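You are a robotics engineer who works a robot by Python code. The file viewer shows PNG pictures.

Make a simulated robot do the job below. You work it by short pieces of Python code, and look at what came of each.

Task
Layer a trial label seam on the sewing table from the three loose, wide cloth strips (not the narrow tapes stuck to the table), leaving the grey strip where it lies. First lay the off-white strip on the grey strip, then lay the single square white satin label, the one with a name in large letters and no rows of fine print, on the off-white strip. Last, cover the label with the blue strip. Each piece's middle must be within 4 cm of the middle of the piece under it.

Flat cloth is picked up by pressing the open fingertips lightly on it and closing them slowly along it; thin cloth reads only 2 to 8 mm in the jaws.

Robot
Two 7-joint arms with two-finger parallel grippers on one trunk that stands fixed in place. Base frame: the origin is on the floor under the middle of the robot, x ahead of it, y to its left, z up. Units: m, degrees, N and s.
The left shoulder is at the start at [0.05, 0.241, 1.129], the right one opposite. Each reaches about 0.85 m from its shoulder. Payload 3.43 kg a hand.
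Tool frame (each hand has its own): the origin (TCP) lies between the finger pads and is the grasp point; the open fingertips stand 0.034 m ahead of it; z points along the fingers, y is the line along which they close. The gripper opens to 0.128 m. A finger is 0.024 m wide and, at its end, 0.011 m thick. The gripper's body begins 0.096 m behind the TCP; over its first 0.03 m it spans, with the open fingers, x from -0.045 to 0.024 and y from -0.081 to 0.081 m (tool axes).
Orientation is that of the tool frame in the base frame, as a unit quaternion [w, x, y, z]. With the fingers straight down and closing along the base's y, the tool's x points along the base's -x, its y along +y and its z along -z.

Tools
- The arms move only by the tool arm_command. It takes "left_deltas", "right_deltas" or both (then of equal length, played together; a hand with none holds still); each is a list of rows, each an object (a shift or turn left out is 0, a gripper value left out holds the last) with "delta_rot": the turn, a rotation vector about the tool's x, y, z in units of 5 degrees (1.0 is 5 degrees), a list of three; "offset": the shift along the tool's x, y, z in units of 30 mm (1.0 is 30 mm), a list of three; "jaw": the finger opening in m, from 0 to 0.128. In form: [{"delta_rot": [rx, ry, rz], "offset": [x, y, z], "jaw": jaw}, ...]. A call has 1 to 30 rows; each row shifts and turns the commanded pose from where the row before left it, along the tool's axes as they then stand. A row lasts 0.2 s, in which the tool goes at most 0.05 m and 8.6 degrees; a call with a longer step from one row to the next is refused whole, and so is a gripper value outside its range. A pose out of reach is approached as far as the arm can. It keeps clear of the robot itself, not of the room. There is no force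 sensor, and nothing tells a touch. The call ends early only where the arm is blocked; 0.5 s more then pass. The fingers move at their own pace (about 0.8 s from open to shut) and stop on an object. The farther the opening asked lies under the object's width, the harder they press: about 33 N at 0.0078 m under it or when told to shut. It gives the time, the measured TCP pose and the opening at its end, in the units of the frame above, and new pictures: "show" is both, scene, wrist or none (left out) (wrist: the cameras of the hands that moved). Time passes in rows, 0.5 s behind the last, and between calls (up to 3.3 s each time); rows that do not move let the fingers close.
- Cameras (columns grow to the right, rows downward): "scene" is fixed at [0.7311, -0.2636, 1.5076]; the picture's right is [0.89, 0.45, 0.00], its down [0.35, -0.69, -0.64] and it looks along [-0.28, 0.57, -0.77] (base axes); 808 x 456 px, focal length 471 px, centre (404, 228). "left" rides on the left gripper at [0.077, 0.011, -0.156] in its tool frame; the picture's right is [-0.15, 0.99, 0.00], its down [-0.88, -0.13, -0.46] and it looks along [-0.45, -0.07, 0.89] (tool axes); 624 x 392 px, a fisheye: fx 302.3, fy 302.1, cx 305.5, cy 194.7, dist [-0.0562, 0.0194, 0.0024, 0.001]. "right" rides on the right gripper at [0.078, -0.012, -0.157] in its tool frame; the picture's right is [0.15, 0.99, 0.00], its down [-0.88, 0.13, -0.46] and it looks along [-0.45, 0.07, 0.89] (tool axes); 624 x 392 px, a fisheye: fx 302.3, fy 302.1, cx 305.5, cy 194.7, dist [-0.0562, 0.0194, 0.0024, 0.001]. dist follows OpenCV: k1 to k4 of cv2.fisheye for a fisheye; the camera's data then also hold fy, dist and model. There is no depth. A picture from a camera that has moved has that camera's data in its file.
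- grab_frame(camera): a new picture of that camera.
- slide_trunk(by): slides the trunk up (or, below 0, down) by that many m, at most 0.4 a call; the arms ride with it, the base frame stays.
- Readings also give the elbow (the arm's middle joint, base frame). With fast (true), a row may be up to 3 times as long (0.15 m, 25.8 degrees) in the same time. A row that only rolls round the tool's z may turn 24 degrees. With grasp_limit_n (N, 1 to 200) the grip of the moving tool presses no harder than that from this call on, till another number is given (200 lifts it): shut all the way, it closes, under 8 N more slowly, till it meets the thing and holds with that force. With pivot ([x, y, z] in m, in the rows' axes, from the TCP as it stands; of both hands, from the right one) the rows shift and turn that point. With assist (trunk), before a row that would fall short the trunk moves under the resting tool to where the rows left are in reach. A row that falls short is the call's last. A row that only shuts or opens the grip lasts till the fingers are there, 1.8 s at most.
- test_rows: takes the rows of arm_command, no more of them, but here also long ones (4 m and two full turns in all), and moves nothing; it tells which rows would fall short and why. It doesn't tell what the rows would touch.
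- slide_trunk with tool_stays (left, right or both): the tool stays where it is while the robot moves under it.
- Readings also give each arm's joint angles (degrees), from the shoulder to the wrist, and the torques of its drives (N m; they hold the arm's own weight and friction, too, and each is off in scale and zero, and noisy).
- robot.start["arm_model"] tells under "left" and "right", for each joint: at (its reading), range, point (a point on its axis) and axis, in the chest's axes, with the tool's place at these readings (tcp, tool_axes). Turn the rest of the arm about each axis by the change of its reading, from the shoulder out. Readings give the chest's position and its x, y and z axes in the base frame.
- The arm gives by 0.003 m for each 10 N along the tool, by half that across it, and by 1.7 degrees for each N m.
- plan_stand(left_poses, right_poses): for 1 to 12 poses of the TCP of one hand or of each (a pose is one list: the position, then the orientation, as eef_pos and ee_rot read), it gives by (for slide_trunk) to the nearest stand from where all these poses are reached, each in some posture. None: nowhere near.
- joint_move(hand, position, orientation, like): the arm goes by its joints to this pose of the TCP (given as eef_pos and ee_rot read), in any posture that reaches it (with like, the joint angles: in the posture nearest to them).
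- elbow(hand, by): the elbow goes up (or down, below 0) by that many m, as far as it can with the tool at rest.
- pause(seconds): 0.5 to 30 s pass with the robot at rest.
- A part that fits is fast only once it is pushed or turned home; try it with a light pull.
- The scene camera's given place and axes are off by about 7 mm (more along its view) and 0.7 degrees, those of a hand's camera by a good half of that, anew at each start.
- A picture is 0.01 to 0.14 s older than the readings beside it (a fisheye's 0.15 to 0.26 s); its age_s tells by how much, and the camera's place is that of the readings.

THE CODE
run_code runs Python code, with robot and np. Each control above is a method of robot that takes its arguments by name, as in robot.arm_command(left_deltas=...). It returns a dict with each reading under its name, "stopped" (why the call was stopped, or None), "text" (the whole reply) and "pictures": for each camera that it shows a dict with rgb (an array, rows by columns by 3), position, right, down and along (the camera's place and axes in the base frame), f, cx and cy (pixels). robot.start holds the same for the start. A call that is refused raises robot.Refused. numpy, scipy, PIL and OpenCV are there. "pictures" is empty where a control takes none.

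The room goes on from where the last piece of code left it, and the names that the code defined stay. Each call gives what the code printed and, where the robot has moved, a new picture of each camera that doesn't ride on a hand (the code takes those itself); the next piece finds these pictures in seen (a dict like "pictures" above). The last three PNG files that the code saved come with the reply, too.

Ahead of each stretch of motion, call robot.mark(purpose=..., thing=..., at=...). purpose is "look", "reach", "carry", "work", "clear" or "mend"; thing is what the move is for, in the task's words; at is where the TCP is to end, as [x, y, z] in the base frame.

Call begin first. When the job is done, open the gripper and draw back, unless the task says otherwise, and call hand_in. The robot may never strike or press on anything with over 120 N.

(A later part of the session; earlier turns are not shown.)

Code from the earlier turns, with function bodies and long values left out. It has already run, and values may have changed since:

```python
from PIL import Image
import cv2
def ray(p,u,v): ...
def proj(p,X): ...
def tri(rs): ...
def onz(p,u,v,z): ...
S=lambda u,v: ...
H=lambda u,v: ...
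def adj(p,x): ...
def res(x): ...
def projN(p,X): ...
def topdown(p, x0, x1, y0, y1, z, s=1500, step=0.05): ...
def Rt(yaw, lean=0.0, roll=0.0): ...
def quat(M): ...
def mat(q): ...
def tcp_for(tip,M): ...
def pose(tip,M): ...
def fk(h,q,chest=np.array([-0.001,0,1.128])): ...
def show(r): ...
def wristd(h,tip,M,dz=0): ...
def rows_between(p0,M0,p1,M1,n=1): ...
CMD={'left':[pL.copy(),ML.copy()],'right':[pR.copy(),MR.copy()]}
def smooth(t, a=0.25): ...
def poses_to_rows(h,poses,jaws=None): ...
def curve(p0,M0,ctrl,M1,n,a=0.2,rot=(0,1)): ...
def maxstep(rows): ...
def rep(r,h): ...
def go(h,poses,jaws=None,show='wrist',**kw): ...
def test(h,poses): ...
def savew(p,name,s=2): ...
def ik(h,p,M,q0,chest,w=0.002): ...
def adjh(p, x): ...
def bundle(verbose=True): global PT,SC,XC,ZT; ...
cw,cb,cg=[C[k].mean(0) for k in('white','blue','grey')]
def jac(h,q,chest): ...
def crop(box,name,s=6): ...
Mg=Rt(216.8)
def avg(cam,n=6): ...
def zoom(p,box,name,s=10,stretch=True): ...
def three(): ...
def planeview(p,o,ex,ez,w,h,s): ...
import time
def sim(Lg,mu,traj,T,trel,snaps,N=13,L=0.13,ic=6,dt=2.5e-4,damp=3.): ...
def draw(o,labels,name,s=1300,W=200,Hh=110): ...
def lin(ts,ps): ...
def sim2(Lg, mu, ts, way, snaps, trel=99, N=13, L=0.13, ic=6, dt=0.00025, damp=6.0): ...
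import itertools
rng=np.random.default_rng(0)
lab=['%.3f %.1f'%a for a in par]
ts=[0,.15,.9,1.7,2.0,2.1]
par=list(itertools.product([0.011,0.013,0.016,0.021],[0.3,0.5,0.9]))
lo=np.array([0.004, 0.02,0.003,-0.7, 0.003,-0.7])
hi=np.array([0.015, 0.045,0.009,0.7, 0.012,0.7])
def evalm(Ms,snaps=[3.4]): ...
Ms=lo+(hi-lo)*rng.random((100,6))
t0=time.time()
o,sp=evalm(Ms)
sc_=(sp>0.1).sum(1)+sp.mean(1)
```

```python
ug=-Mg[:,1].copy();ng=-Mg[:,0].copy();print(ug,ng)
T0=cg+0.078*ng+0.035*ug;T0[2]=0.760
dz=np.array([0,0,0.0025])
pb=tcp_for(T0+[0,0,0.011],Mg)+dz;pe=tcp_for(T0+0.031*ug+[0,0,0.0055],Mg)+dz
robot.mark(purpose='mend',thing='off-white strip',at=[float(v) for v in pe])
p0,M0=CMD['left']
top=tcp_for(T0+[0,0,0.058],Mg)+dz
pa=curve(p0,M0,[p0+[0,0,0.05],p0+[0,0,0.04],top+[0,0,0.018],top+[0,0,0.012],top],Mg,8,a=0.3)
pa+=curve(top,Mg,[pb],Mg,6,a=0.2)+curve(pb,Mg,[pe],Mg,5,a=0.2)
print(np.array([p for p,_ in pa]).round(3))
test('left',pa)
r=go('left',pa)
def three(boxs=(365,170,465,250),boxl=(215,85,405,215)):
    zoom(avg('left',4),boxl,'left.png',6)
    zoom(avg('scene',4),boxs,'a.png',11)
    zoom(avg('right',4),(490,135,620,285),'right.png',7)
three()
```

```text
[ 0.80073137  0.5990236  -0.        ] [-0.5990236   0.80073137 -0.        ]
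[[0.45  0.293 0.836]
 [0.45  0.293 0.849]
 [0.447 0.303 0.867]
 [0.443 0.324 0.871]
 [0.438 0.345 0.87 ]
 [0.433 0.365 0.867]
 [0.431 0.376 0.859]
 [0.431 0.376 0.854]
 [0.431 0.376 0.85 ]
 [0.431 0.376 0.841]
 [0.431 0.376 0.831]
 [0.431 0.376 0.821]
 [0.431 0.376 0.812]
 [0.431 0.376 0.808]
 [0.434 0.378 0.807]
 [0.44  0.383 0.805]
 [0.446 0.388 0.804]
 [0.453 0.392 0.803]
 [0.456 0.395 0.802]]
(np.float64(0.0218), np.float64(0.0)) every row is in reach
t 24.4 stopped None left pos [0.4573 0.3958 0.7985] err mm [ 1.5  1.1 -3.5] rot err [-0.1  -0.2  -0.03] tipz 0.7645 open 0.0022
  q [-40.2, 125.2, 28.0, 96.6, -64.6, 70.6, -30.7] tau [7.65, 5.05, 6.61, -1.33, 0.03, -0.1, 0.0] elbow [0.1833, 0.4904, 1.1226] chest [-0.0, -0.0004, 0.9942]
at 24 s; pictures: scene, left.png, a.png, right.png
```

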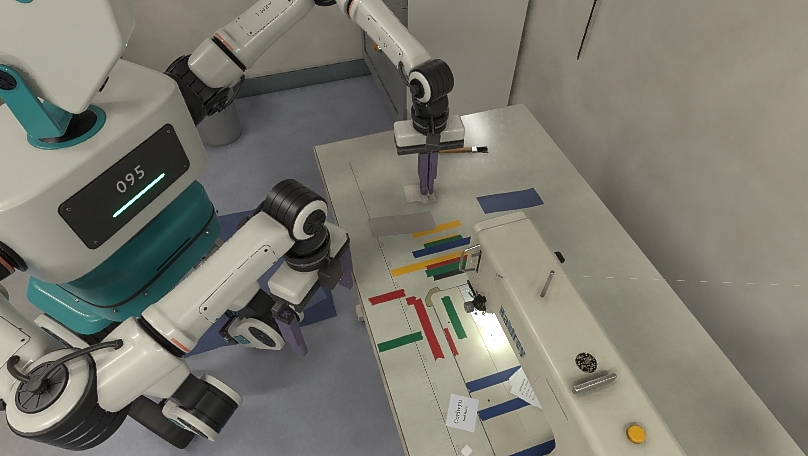

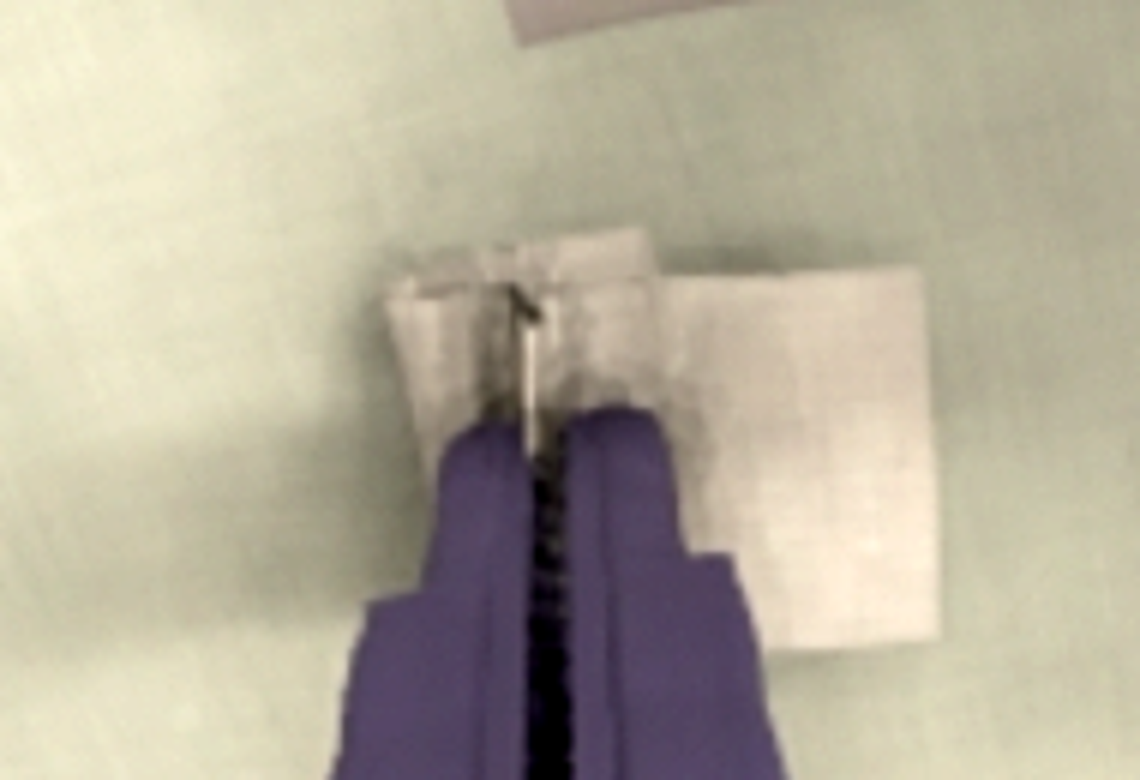

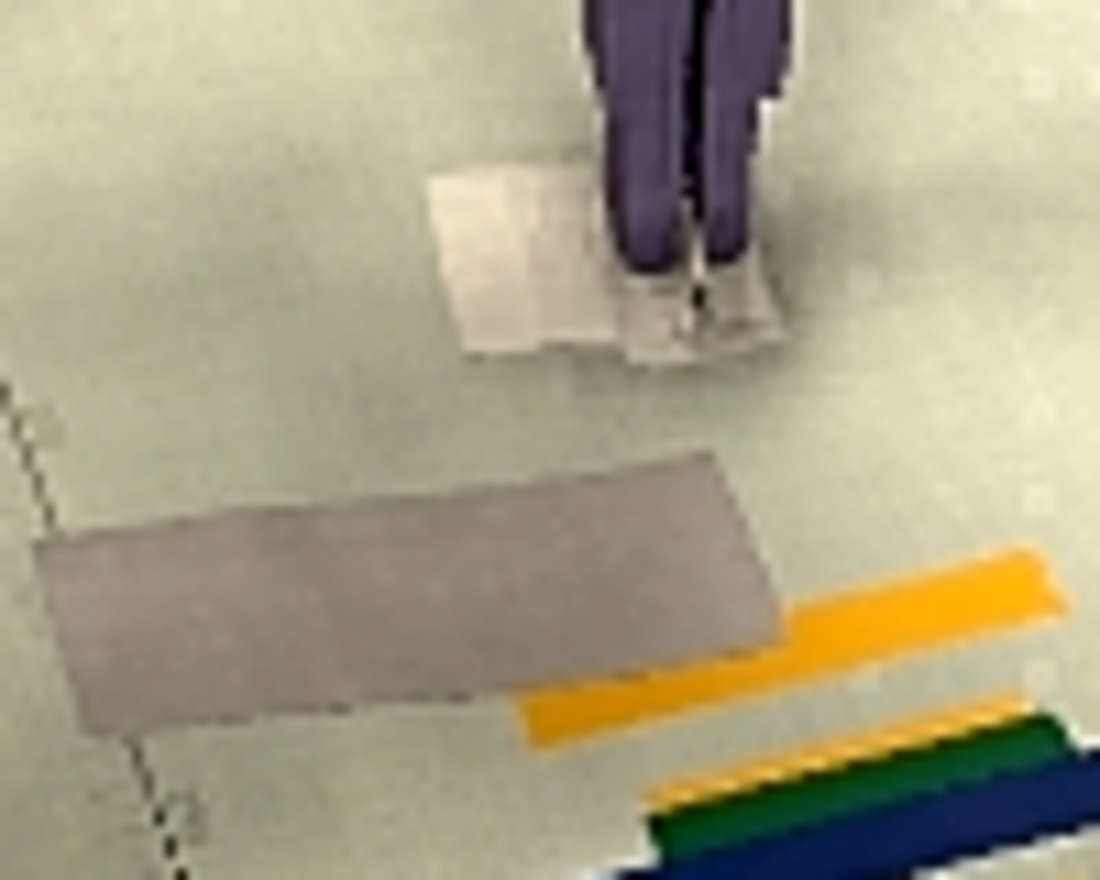

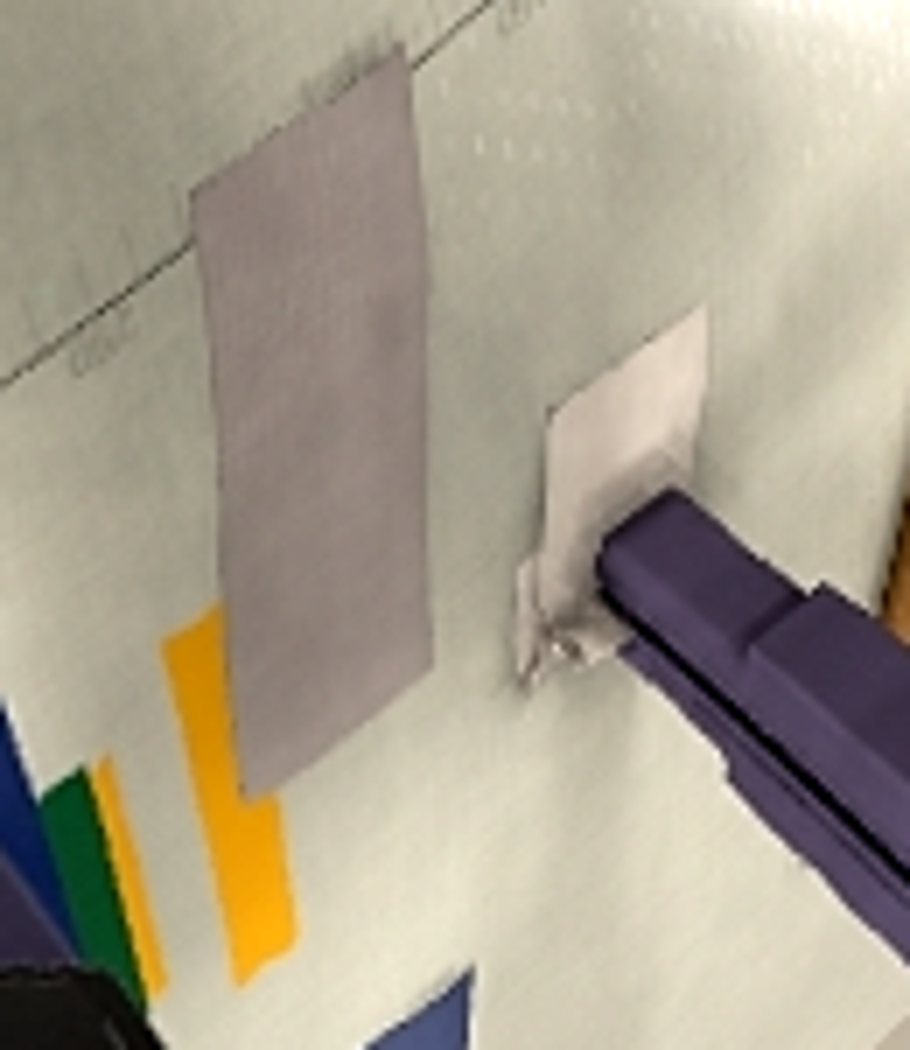

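```python
p0,M0=CMD['left']
pe=p0-0.034*ug+[0,0,0.012]
robot.mark(purpose='mend',thing='off-white strip',at=[float(v) for v in pe-[0,0,0.018]])
pa=[(p0,M0)]+curve(p0,M0,[p0+[0,0,0.022],pe+[0,0,0.008],pe],M0,6,a=0.3)
r=go('left',pa,jaws=[0.032]+[None]*6)
three()
```

```text
t 26.8 stopped None left pos [0.4302 0.3761 0.812 ] err mm [ 1.7  1.7 -2. ] rot err [-0.   -0.26 -0.03] tipz 0.778 open 0.0322
  q [-34.3, 123.6, 26.4, 104.4, -65.8, 71.8, -25.3] tau [6.58, 4.87, 6.69, -1.77, 0.17, 0.0, -0.08] elbow [0.1668, 0.4943, 1.1337] chest [-0.0, -0.0004, 0.9942]
at 27 s; pictures: scene, left.png, a.png, right.png
```

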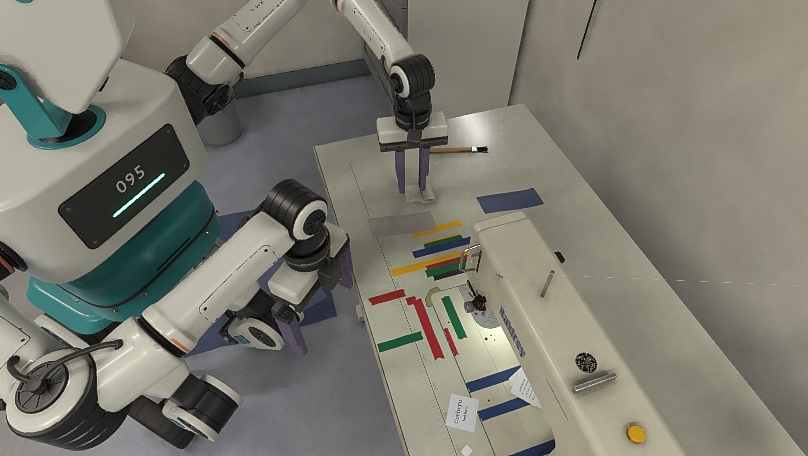

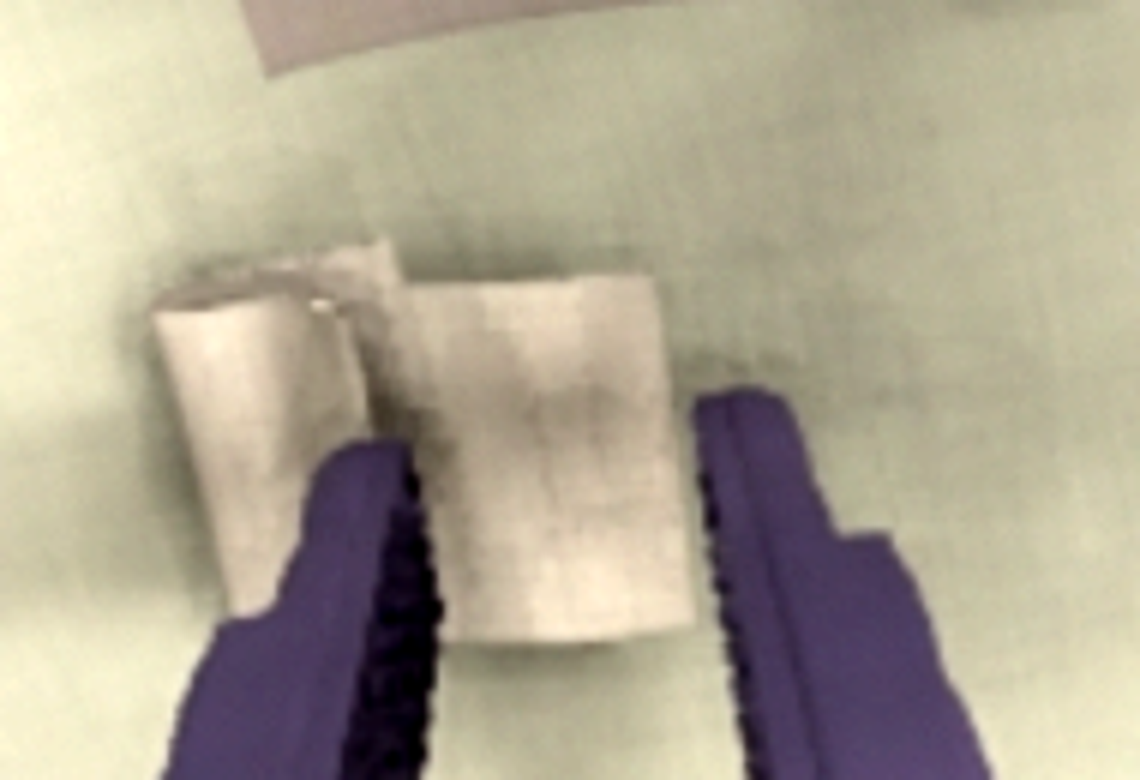

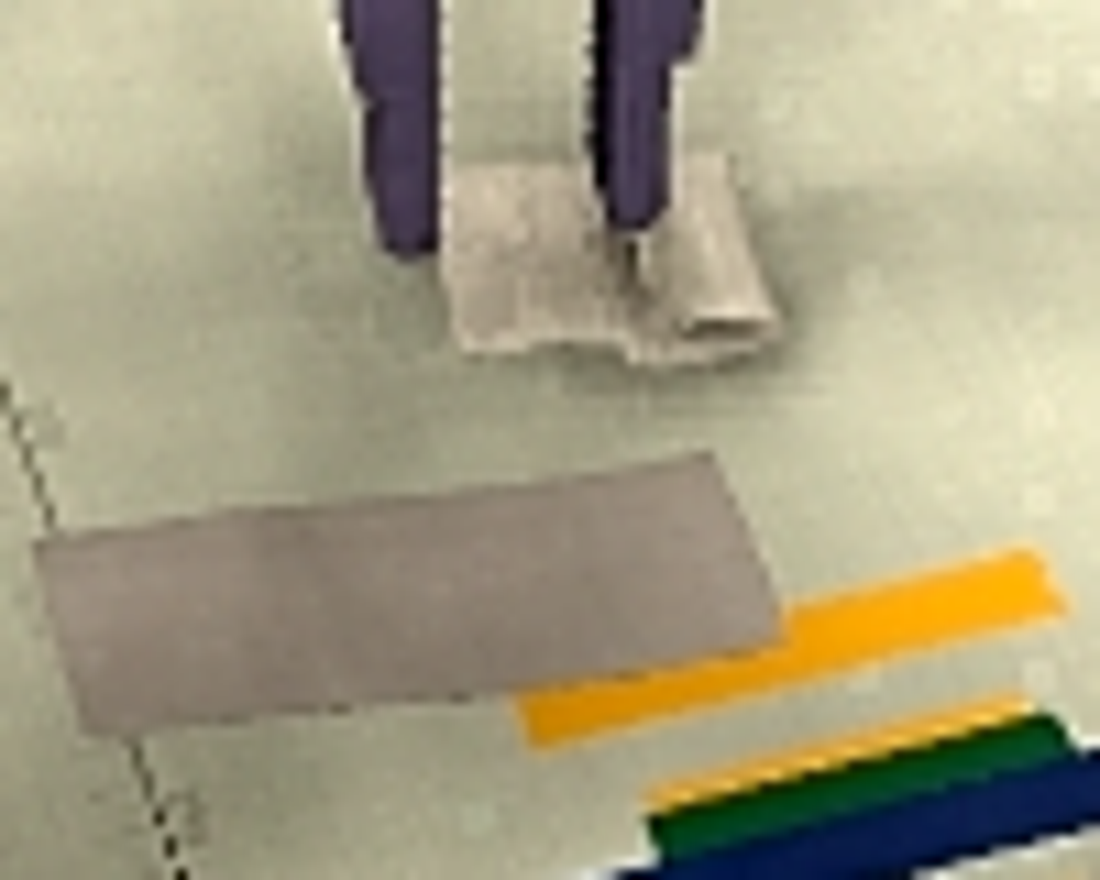

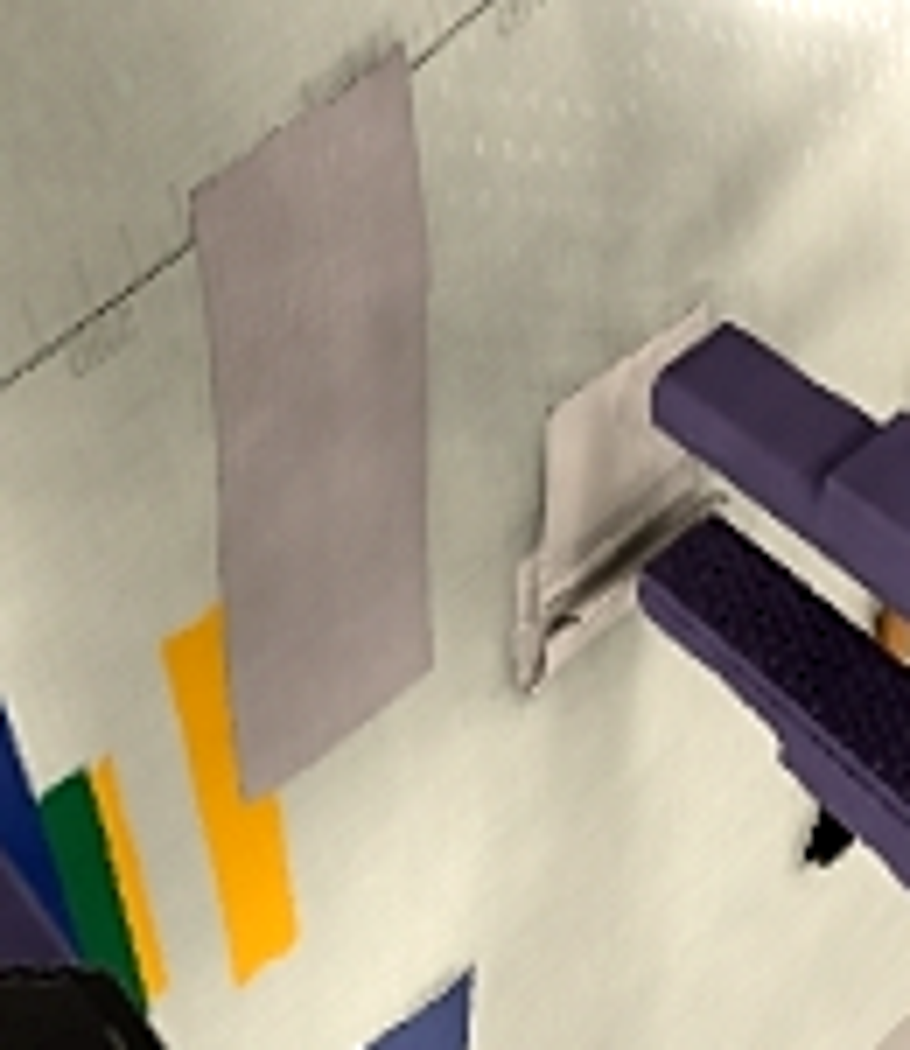

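```python
def meas(r,h): return np.array(r[h+'_eef_pos']),mat(r[h+'_ee_rot'])
def overlay(p,r,h,box,name,s=6,z=0.761):
    q=adjh(p,XC[h]);pp,M=meas(r,h);w=r[h+'_opening']/2
    a=p['rgb'][box[1]:box[3],box[0]:box[2]].astype(float);lo,hi=np.percentile(a,0.5),np.percentile(a,99.8)
    im=np.array(Image.fromarray((np.clip((a-lo)/(hi-lo),0,1)*255).astype('u1')).resize((a.shape[1]*s,a.shape[0]*s),Image.BICUBIC))
    for sg in(1,-1):
        X=np.array([pp+M@[x,sg*y,0.034] for x,y in((.012,w),(.012,w+.011),(-.012,w+.011),(-.012,w))])
        for col,Y in(((255,0,0),X),((0,255,0),np.c_[X[:,:2],[z]*4])):
            uv=np.array([(proj(q,y)-box[:2]+.5)*s for y in Y]);cv2.polylines(im,[uv.round().astype('i4')],True,col,1,cv2.LINE_AA)
    Image.fromarray(im).save(name)
pl=avg('left',4);box=np.array((215,85,405,215));overlay(pl,r,'left',box,'left.png')
pp,M=meas(r,'left');q=adjh(pl,XC['left'])
for n,uv in dict(endfront=(655,275),endback=(695,625),Bend=(388,238),pleat=(350,320),lobe=(152,312),lobeback=(230,615)).items():
    X=onz(q,*((np.array(uv)+.5)/6-.5+box[:2]),0.762);print(n,X.round(4),(M.T@(X-pp)).round(4))
```

```text
endfront [0.4324 0.3498 0.762 ] [0.0222 0.0142 0.05  ]
endback [0.4052 0.3875 0.762 ] [-0.0243  0.0134  0.0499]
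Bend [0.4623 0.3606 0.762 ] [ 0.0315 -0.0163  0.0501]
pleat [0.4618 0.3719 0.762 ] [ 0.0222 -0.0226  0.0501]
lobe [0.484 0.382 0.762] [ 0.0273 -0.0465  0.0502]
lobeback [0.4585 0.4148 0.762 ] [-0.0142 -0.0457  0.0501]
at 27 s; pictures: left.png
```

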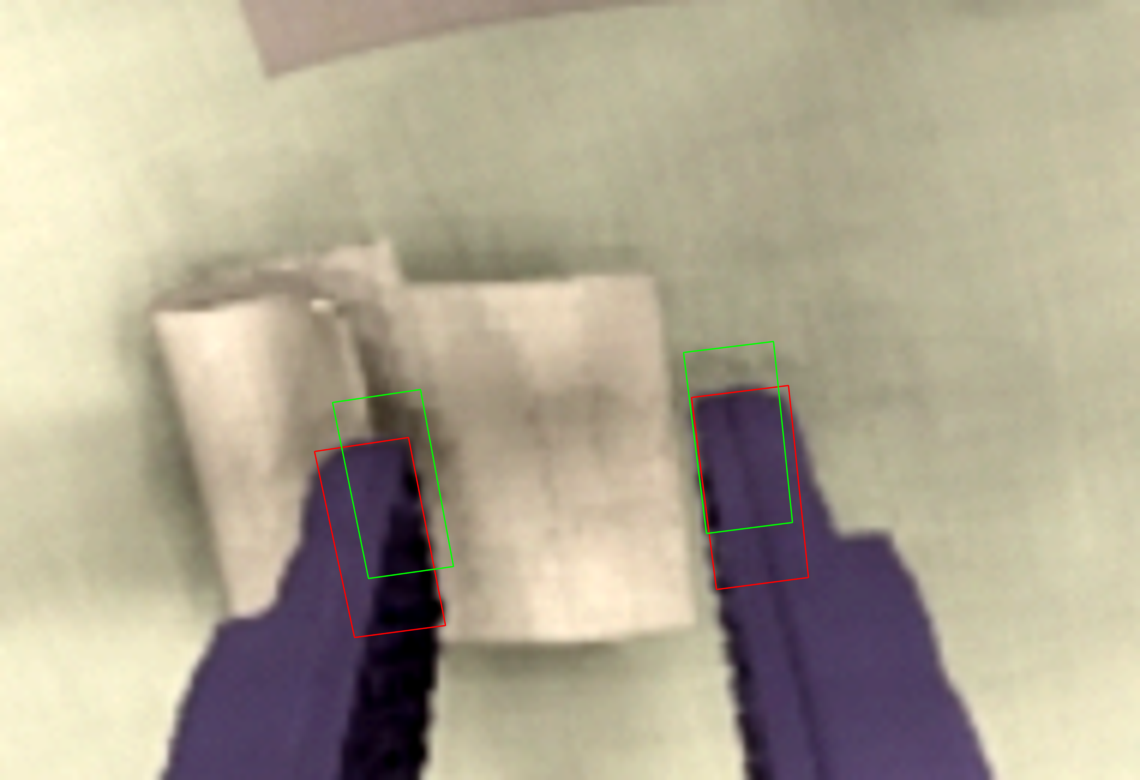

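```python
p0,M0=CMD['left'];err=pp-p0;err[2]=0
Pt=np.array([0,0.023,0.034])
c0=pp+M@[-0.001,0.012,0]-err;c0[2]=0.7612
def at_pt(c,M,Pt): return (np.array(c)-M@Pt,M)
Mt=Rt(216.8,0,14)
a=at_pt(c0+[0,0,0.008],Mt,Pt);b=at_pt(c0,Mt,Pt)
pa=curve(p0,M0,[a[0]],Mt,4,a=0.3)+[at_pt(c0+[0,0,0.003],Mt,Pt),b,b]
for f,t in zip((0.1,0.3,0.55,0.8,0.95,1,1),(14,14,12,8,4,1,0)): pa.append(at_pt(c0-0.032*f*ug,Rt(216.8,0,t),Pt))
test('left',pa)
r=go('left',pa,jaws=[0.026]+[None]*(len(pa)-1))
three()
```

```text
(np.float64(0.0067), np.float64(4.92)) every row is in reach
t 29.9 stopped None left pos [0.4124 0.3629 0.7969] err mm [1.3 0.3 1.7] rot err [-0.05 -0.61 -0.03] tipz 0.7629 open 0.0262
  q [-33.8, 122.0, 25.2, 109.9, -68.7, 69.5, -20.9] tau [5.03, 4.71, 4.56, -0.31, 0.31, -0.02, 0.02] elbow [0.1621, 0.5013, 1.1281] chest [-0.0007, -0.0005, 0.9957]
at 30 s; pictures: scene, left.png, a.png, right.png
```

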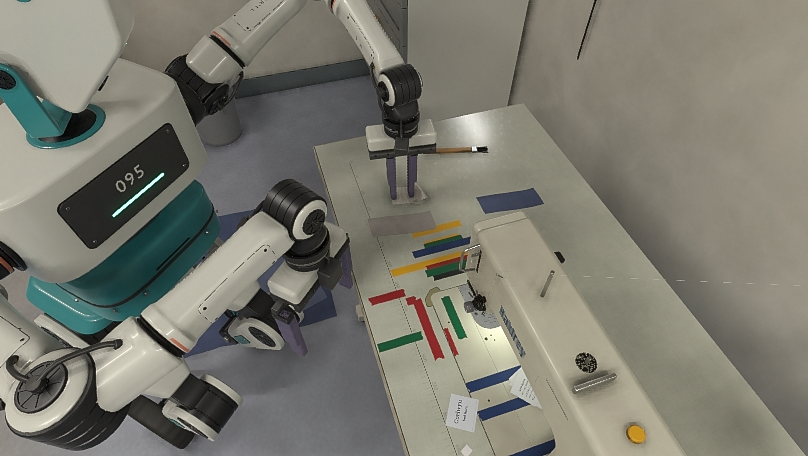

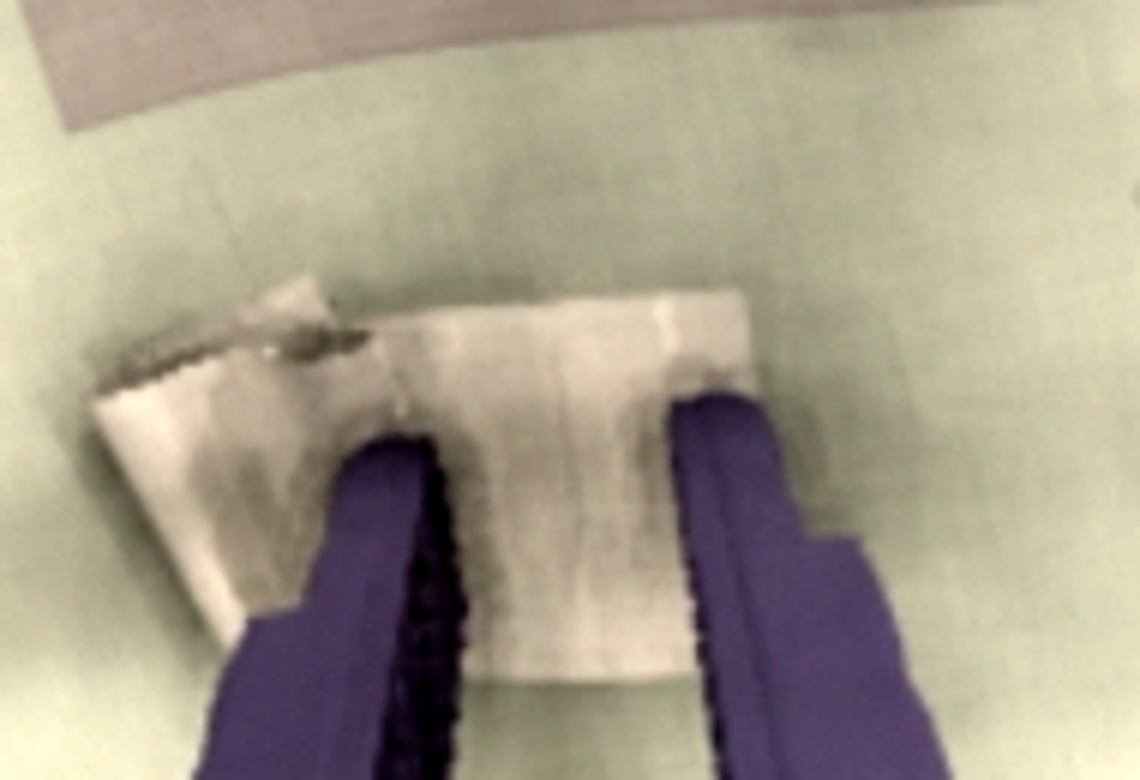

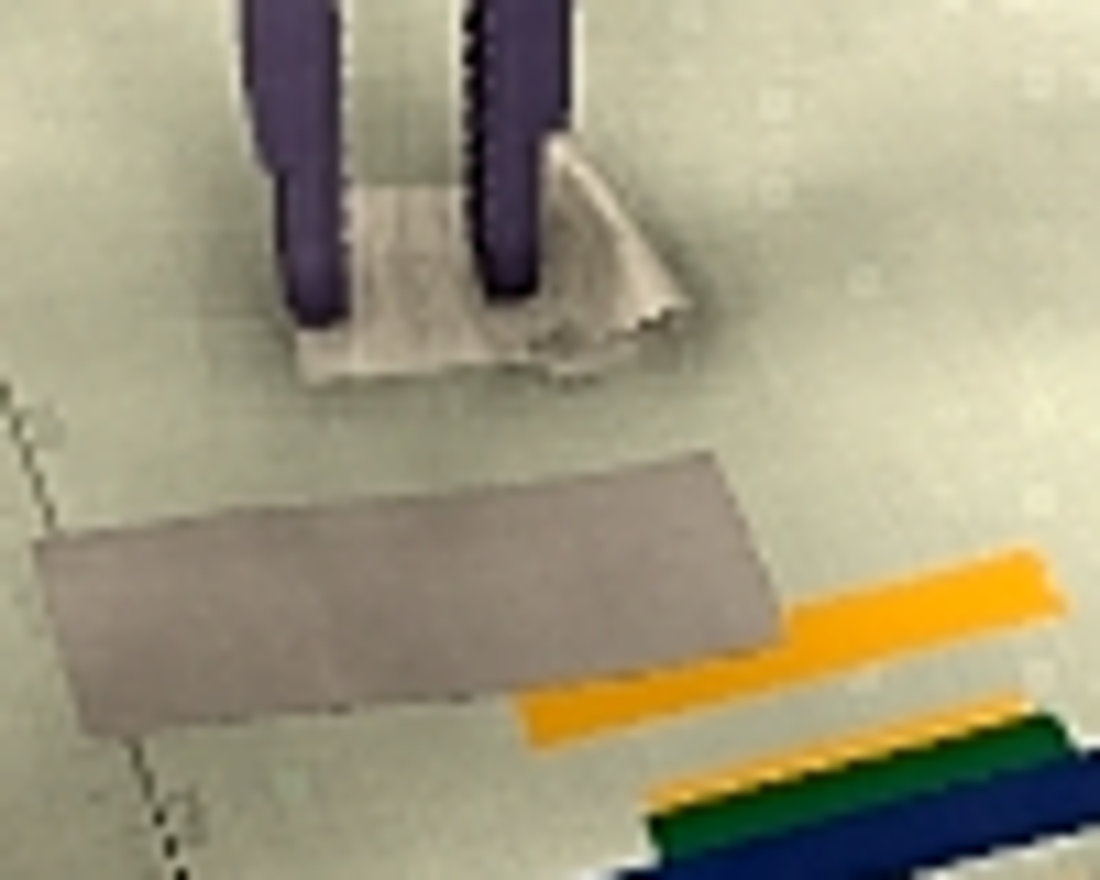

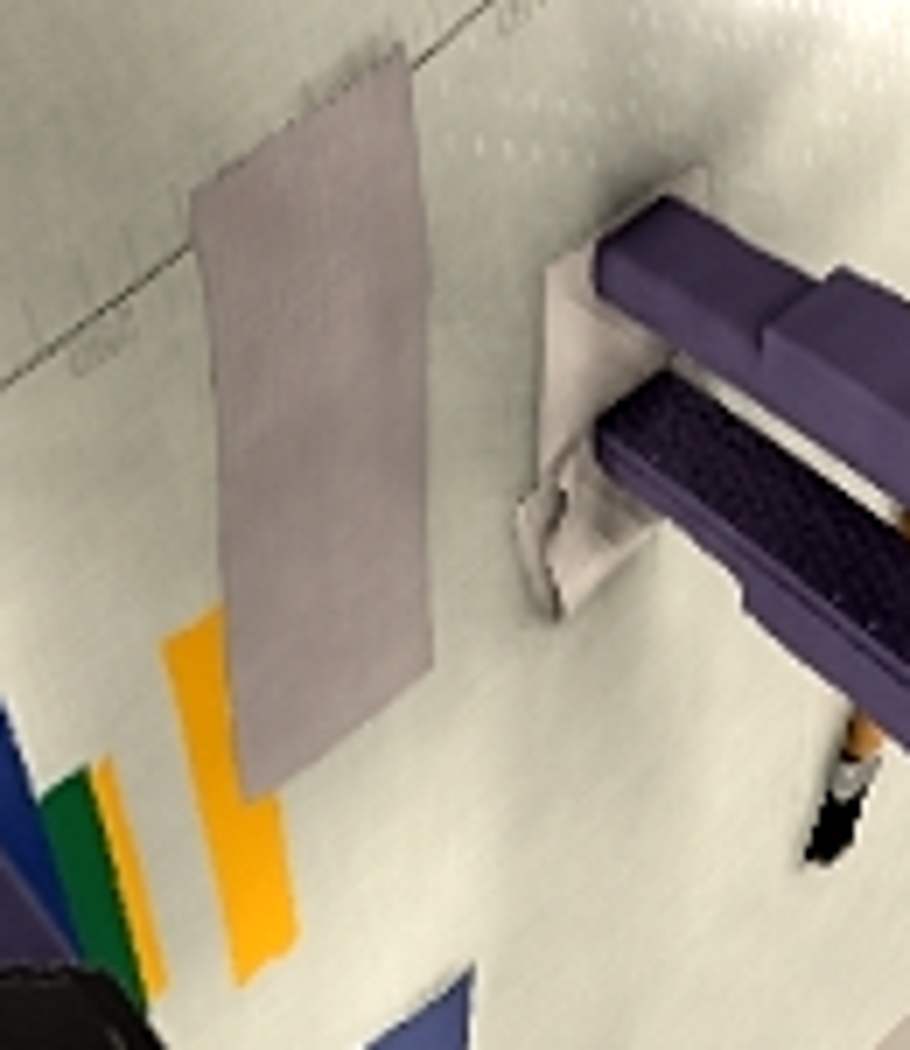

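```python
zoom(avg('left',10),(225,120,350,210),'left.png',10)
zoom(avg('right',10),(555,150,610,230),'right.png',14)
zoom(avg('scene',10),(383,175,438,212),'a.png',20)
```

```text
at 30 s; pictures: left.png, right.png, a.png
```

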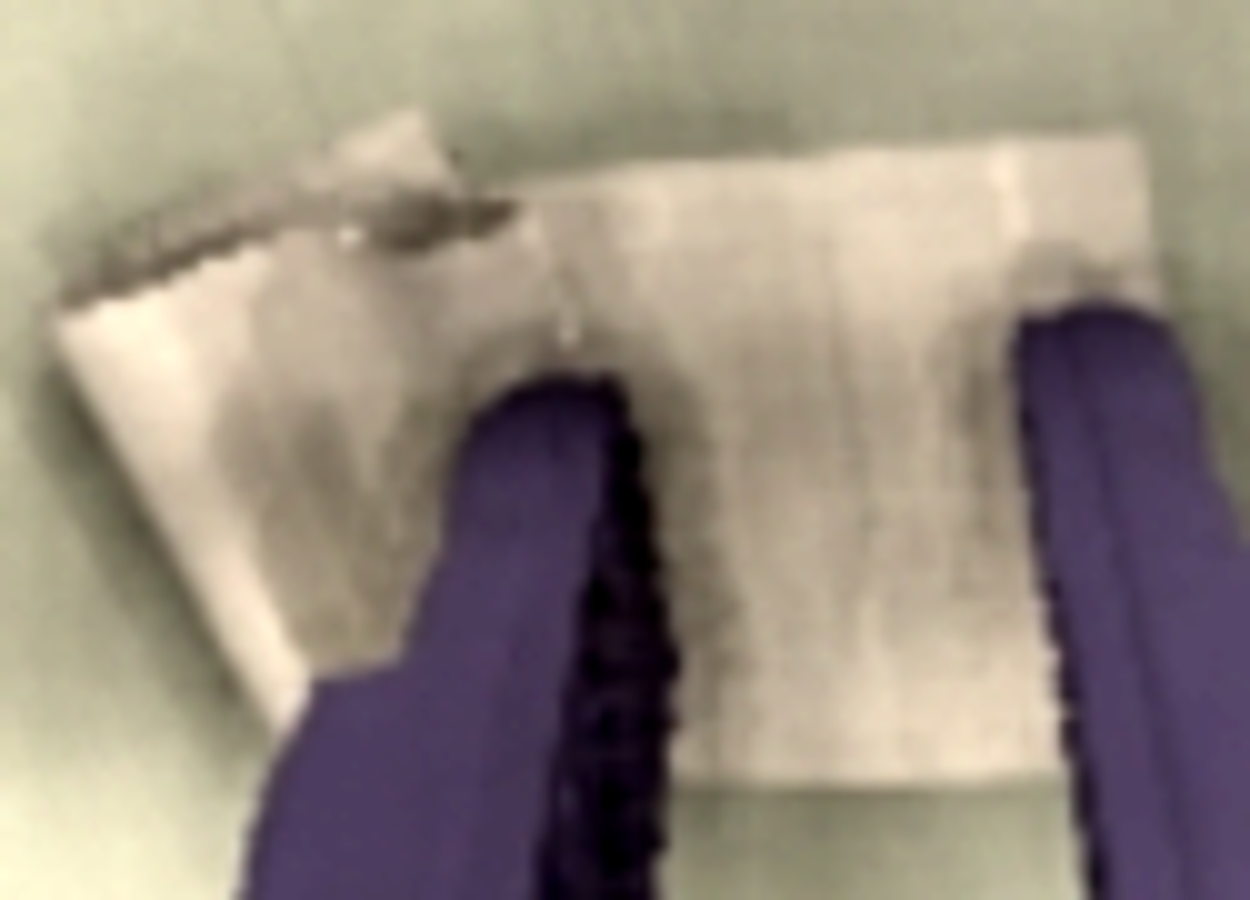

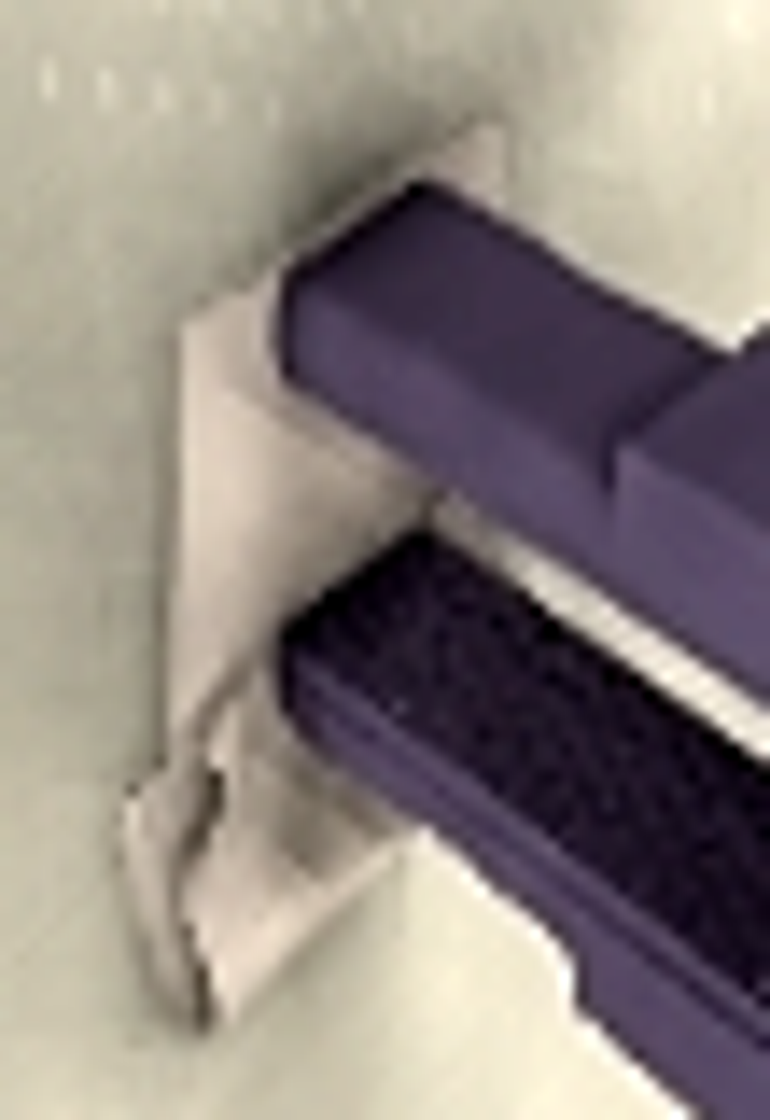

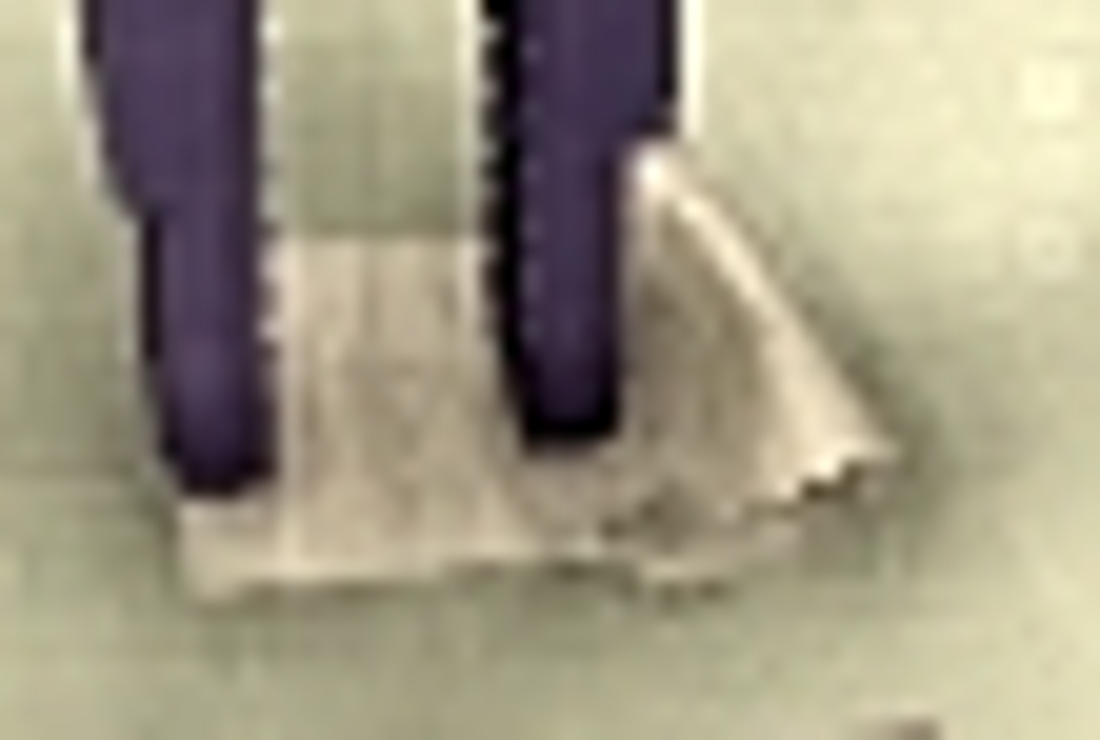

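```python
p0,M0=CMD['left'];tip0=p0+0.034*M0[:,2]
js=[0.026,0.026,0.0225,0.019,0.0155,0.012,0.0085,0.005,0.001,0.001,0.001]
wl=[0.026,0.026,0.026,0.024,0.020,0.017,0.013,0.010,0.007,0.006,0.006]
pa=[]
for i,w in enumerate(wl):
    t=min(np.degrees(0.0021/(w+0.010))-0.3,6.0)*(0.6 if i==0 else 1)
    Mi=Rt(216.8,0,t);c=tip0.copy();c[2]=0.7608
    pz=c[2]-(Mi@[0,-w/2,0.034])[2]
    p=c-0.034*Mi[:,2];p[2]=pz;pa.append((p,Mi))
r=go('left',pa,jaws=js,grasp_limit_n=10)
zoom(avg('left',6),(225,120,375,220),'left.png',8)
zoom(avg('right',6),(555,150,610,230),'right.png',14)
zoom(avg('scene',6),(383,175,438,212),'a.png',20)
```

```text
t 37.2 stopped None left pos [0.4096 0.3609 0.7952] err mm [1.3 0.4 0.9] rot err [-0.32 -0.43 -0.01] tipz 0.7614 open 0.0016
  q [-30.1, 121.5, 22.8, 116.3, -75.9, 66.8, -14.1] tau [4.08, 4.52, 2.94, -0.29, 0.07, -0.36, 0.07] elbow [0.1492, 0.5001, 1.132] chest [-0.001, -0.0008, 0.9957]
at 37 s; pictures: scene, left.png, right.png, a.png
```

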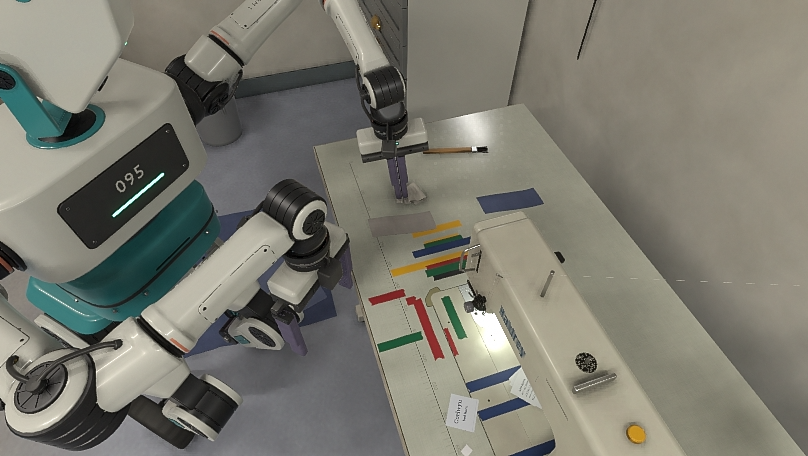

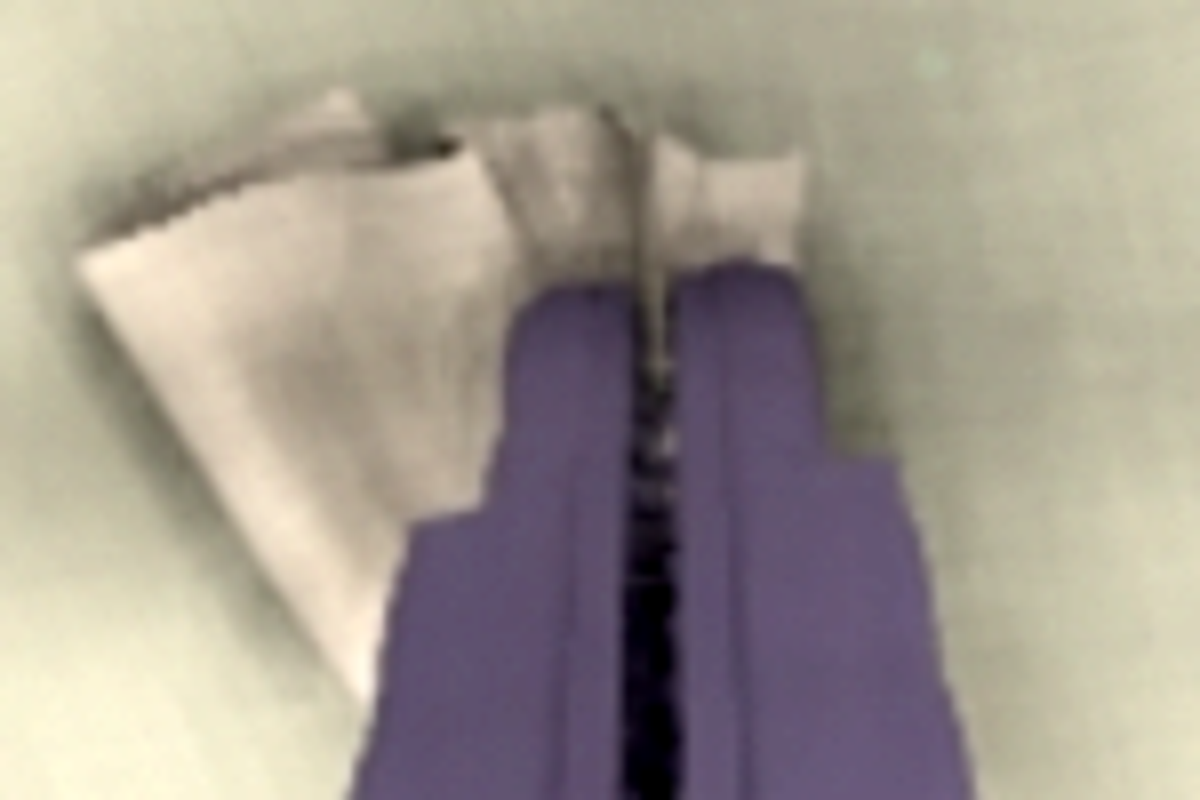

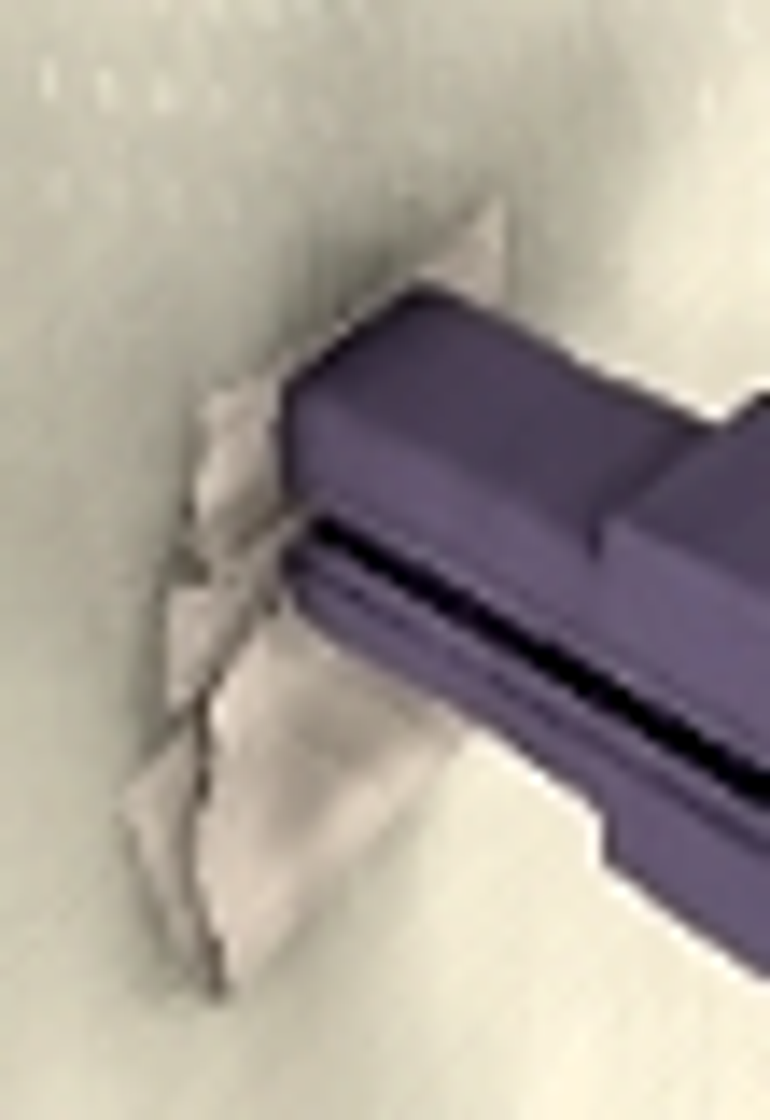

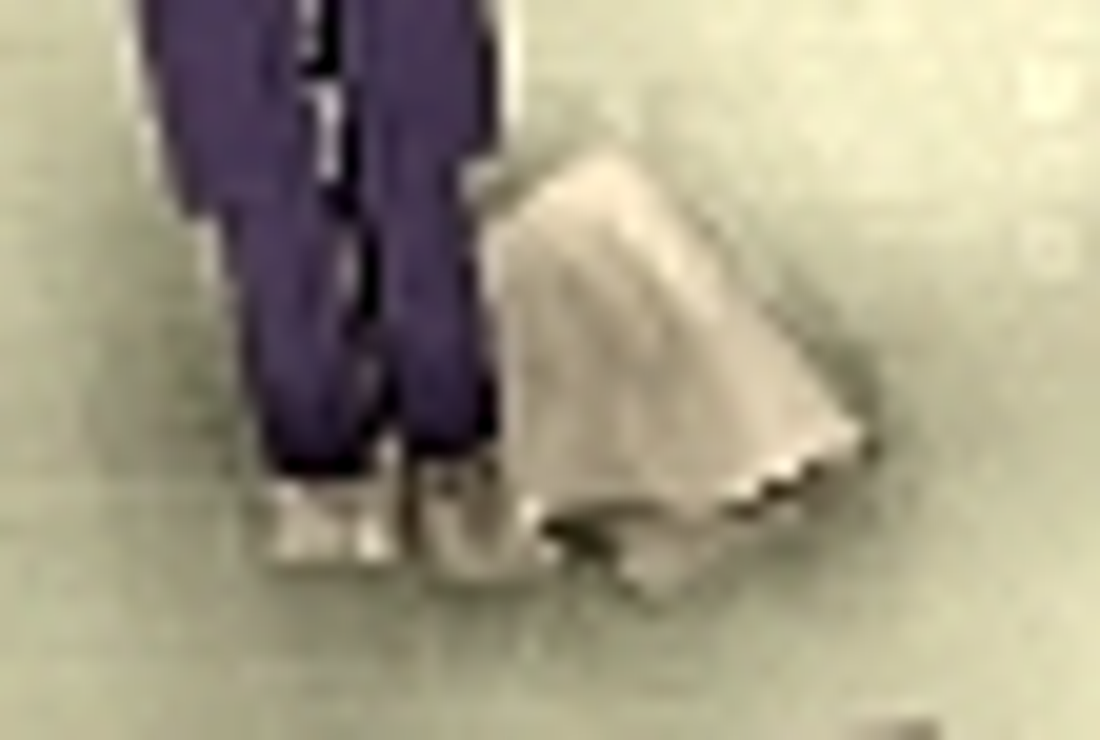

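```python
p0,M0=CMD['left']
cg0=np.array([cg[0],cg[1],0.761])
robot.mark(purpose='carry',thing='off-white strip',at=[float(v) for v in tcp_for(cg0-0.045*ug+[0,0,0.008],Mg)])
pe=tcp_for(cg0+0.06*ug+[0,0,0.122],Mg)
pa=curve(p0,M0,[p0+0.015*ug+[0,0,0.07],p0+0.04*ug+[0,0,0.15],pe+0.03*ng+[0,0,0.012],pe],Mg,13,a=0.3)
test('left',pa)
r=go('left',pa)
zoom(avg('left',4),(215,60,405,215),'left.png',6)
zoom(avg('scene',4),(365,150,465,250),'a.png',10)
zoom(avg('right',4),(480,170,624,340),'right.png',6)
```

```text
(np.float64(0.0213), np.float64(0.66)) every row is in reach
t 40.0 stopped None left pos [0.4971 0.3305 0.9138] err mm [-0.6  1.8 -3.2] rot err [-0.15 -0.56 -0.03] tipz 0.8798 open 0.0017
  q [-39.6, 138.1, 40.1, 83.8, -54.0, 83.9, -29.3] tau [8.6, 3.49, 6.12, -2.24, 0.08, -0.12, 0.04] elbow [0.2131, 0.4375, 1.1688] chest [-0.0001, 0.0007, 0.9928]
at 41 s; pictures: scene, left.png, a.png, right.png
```

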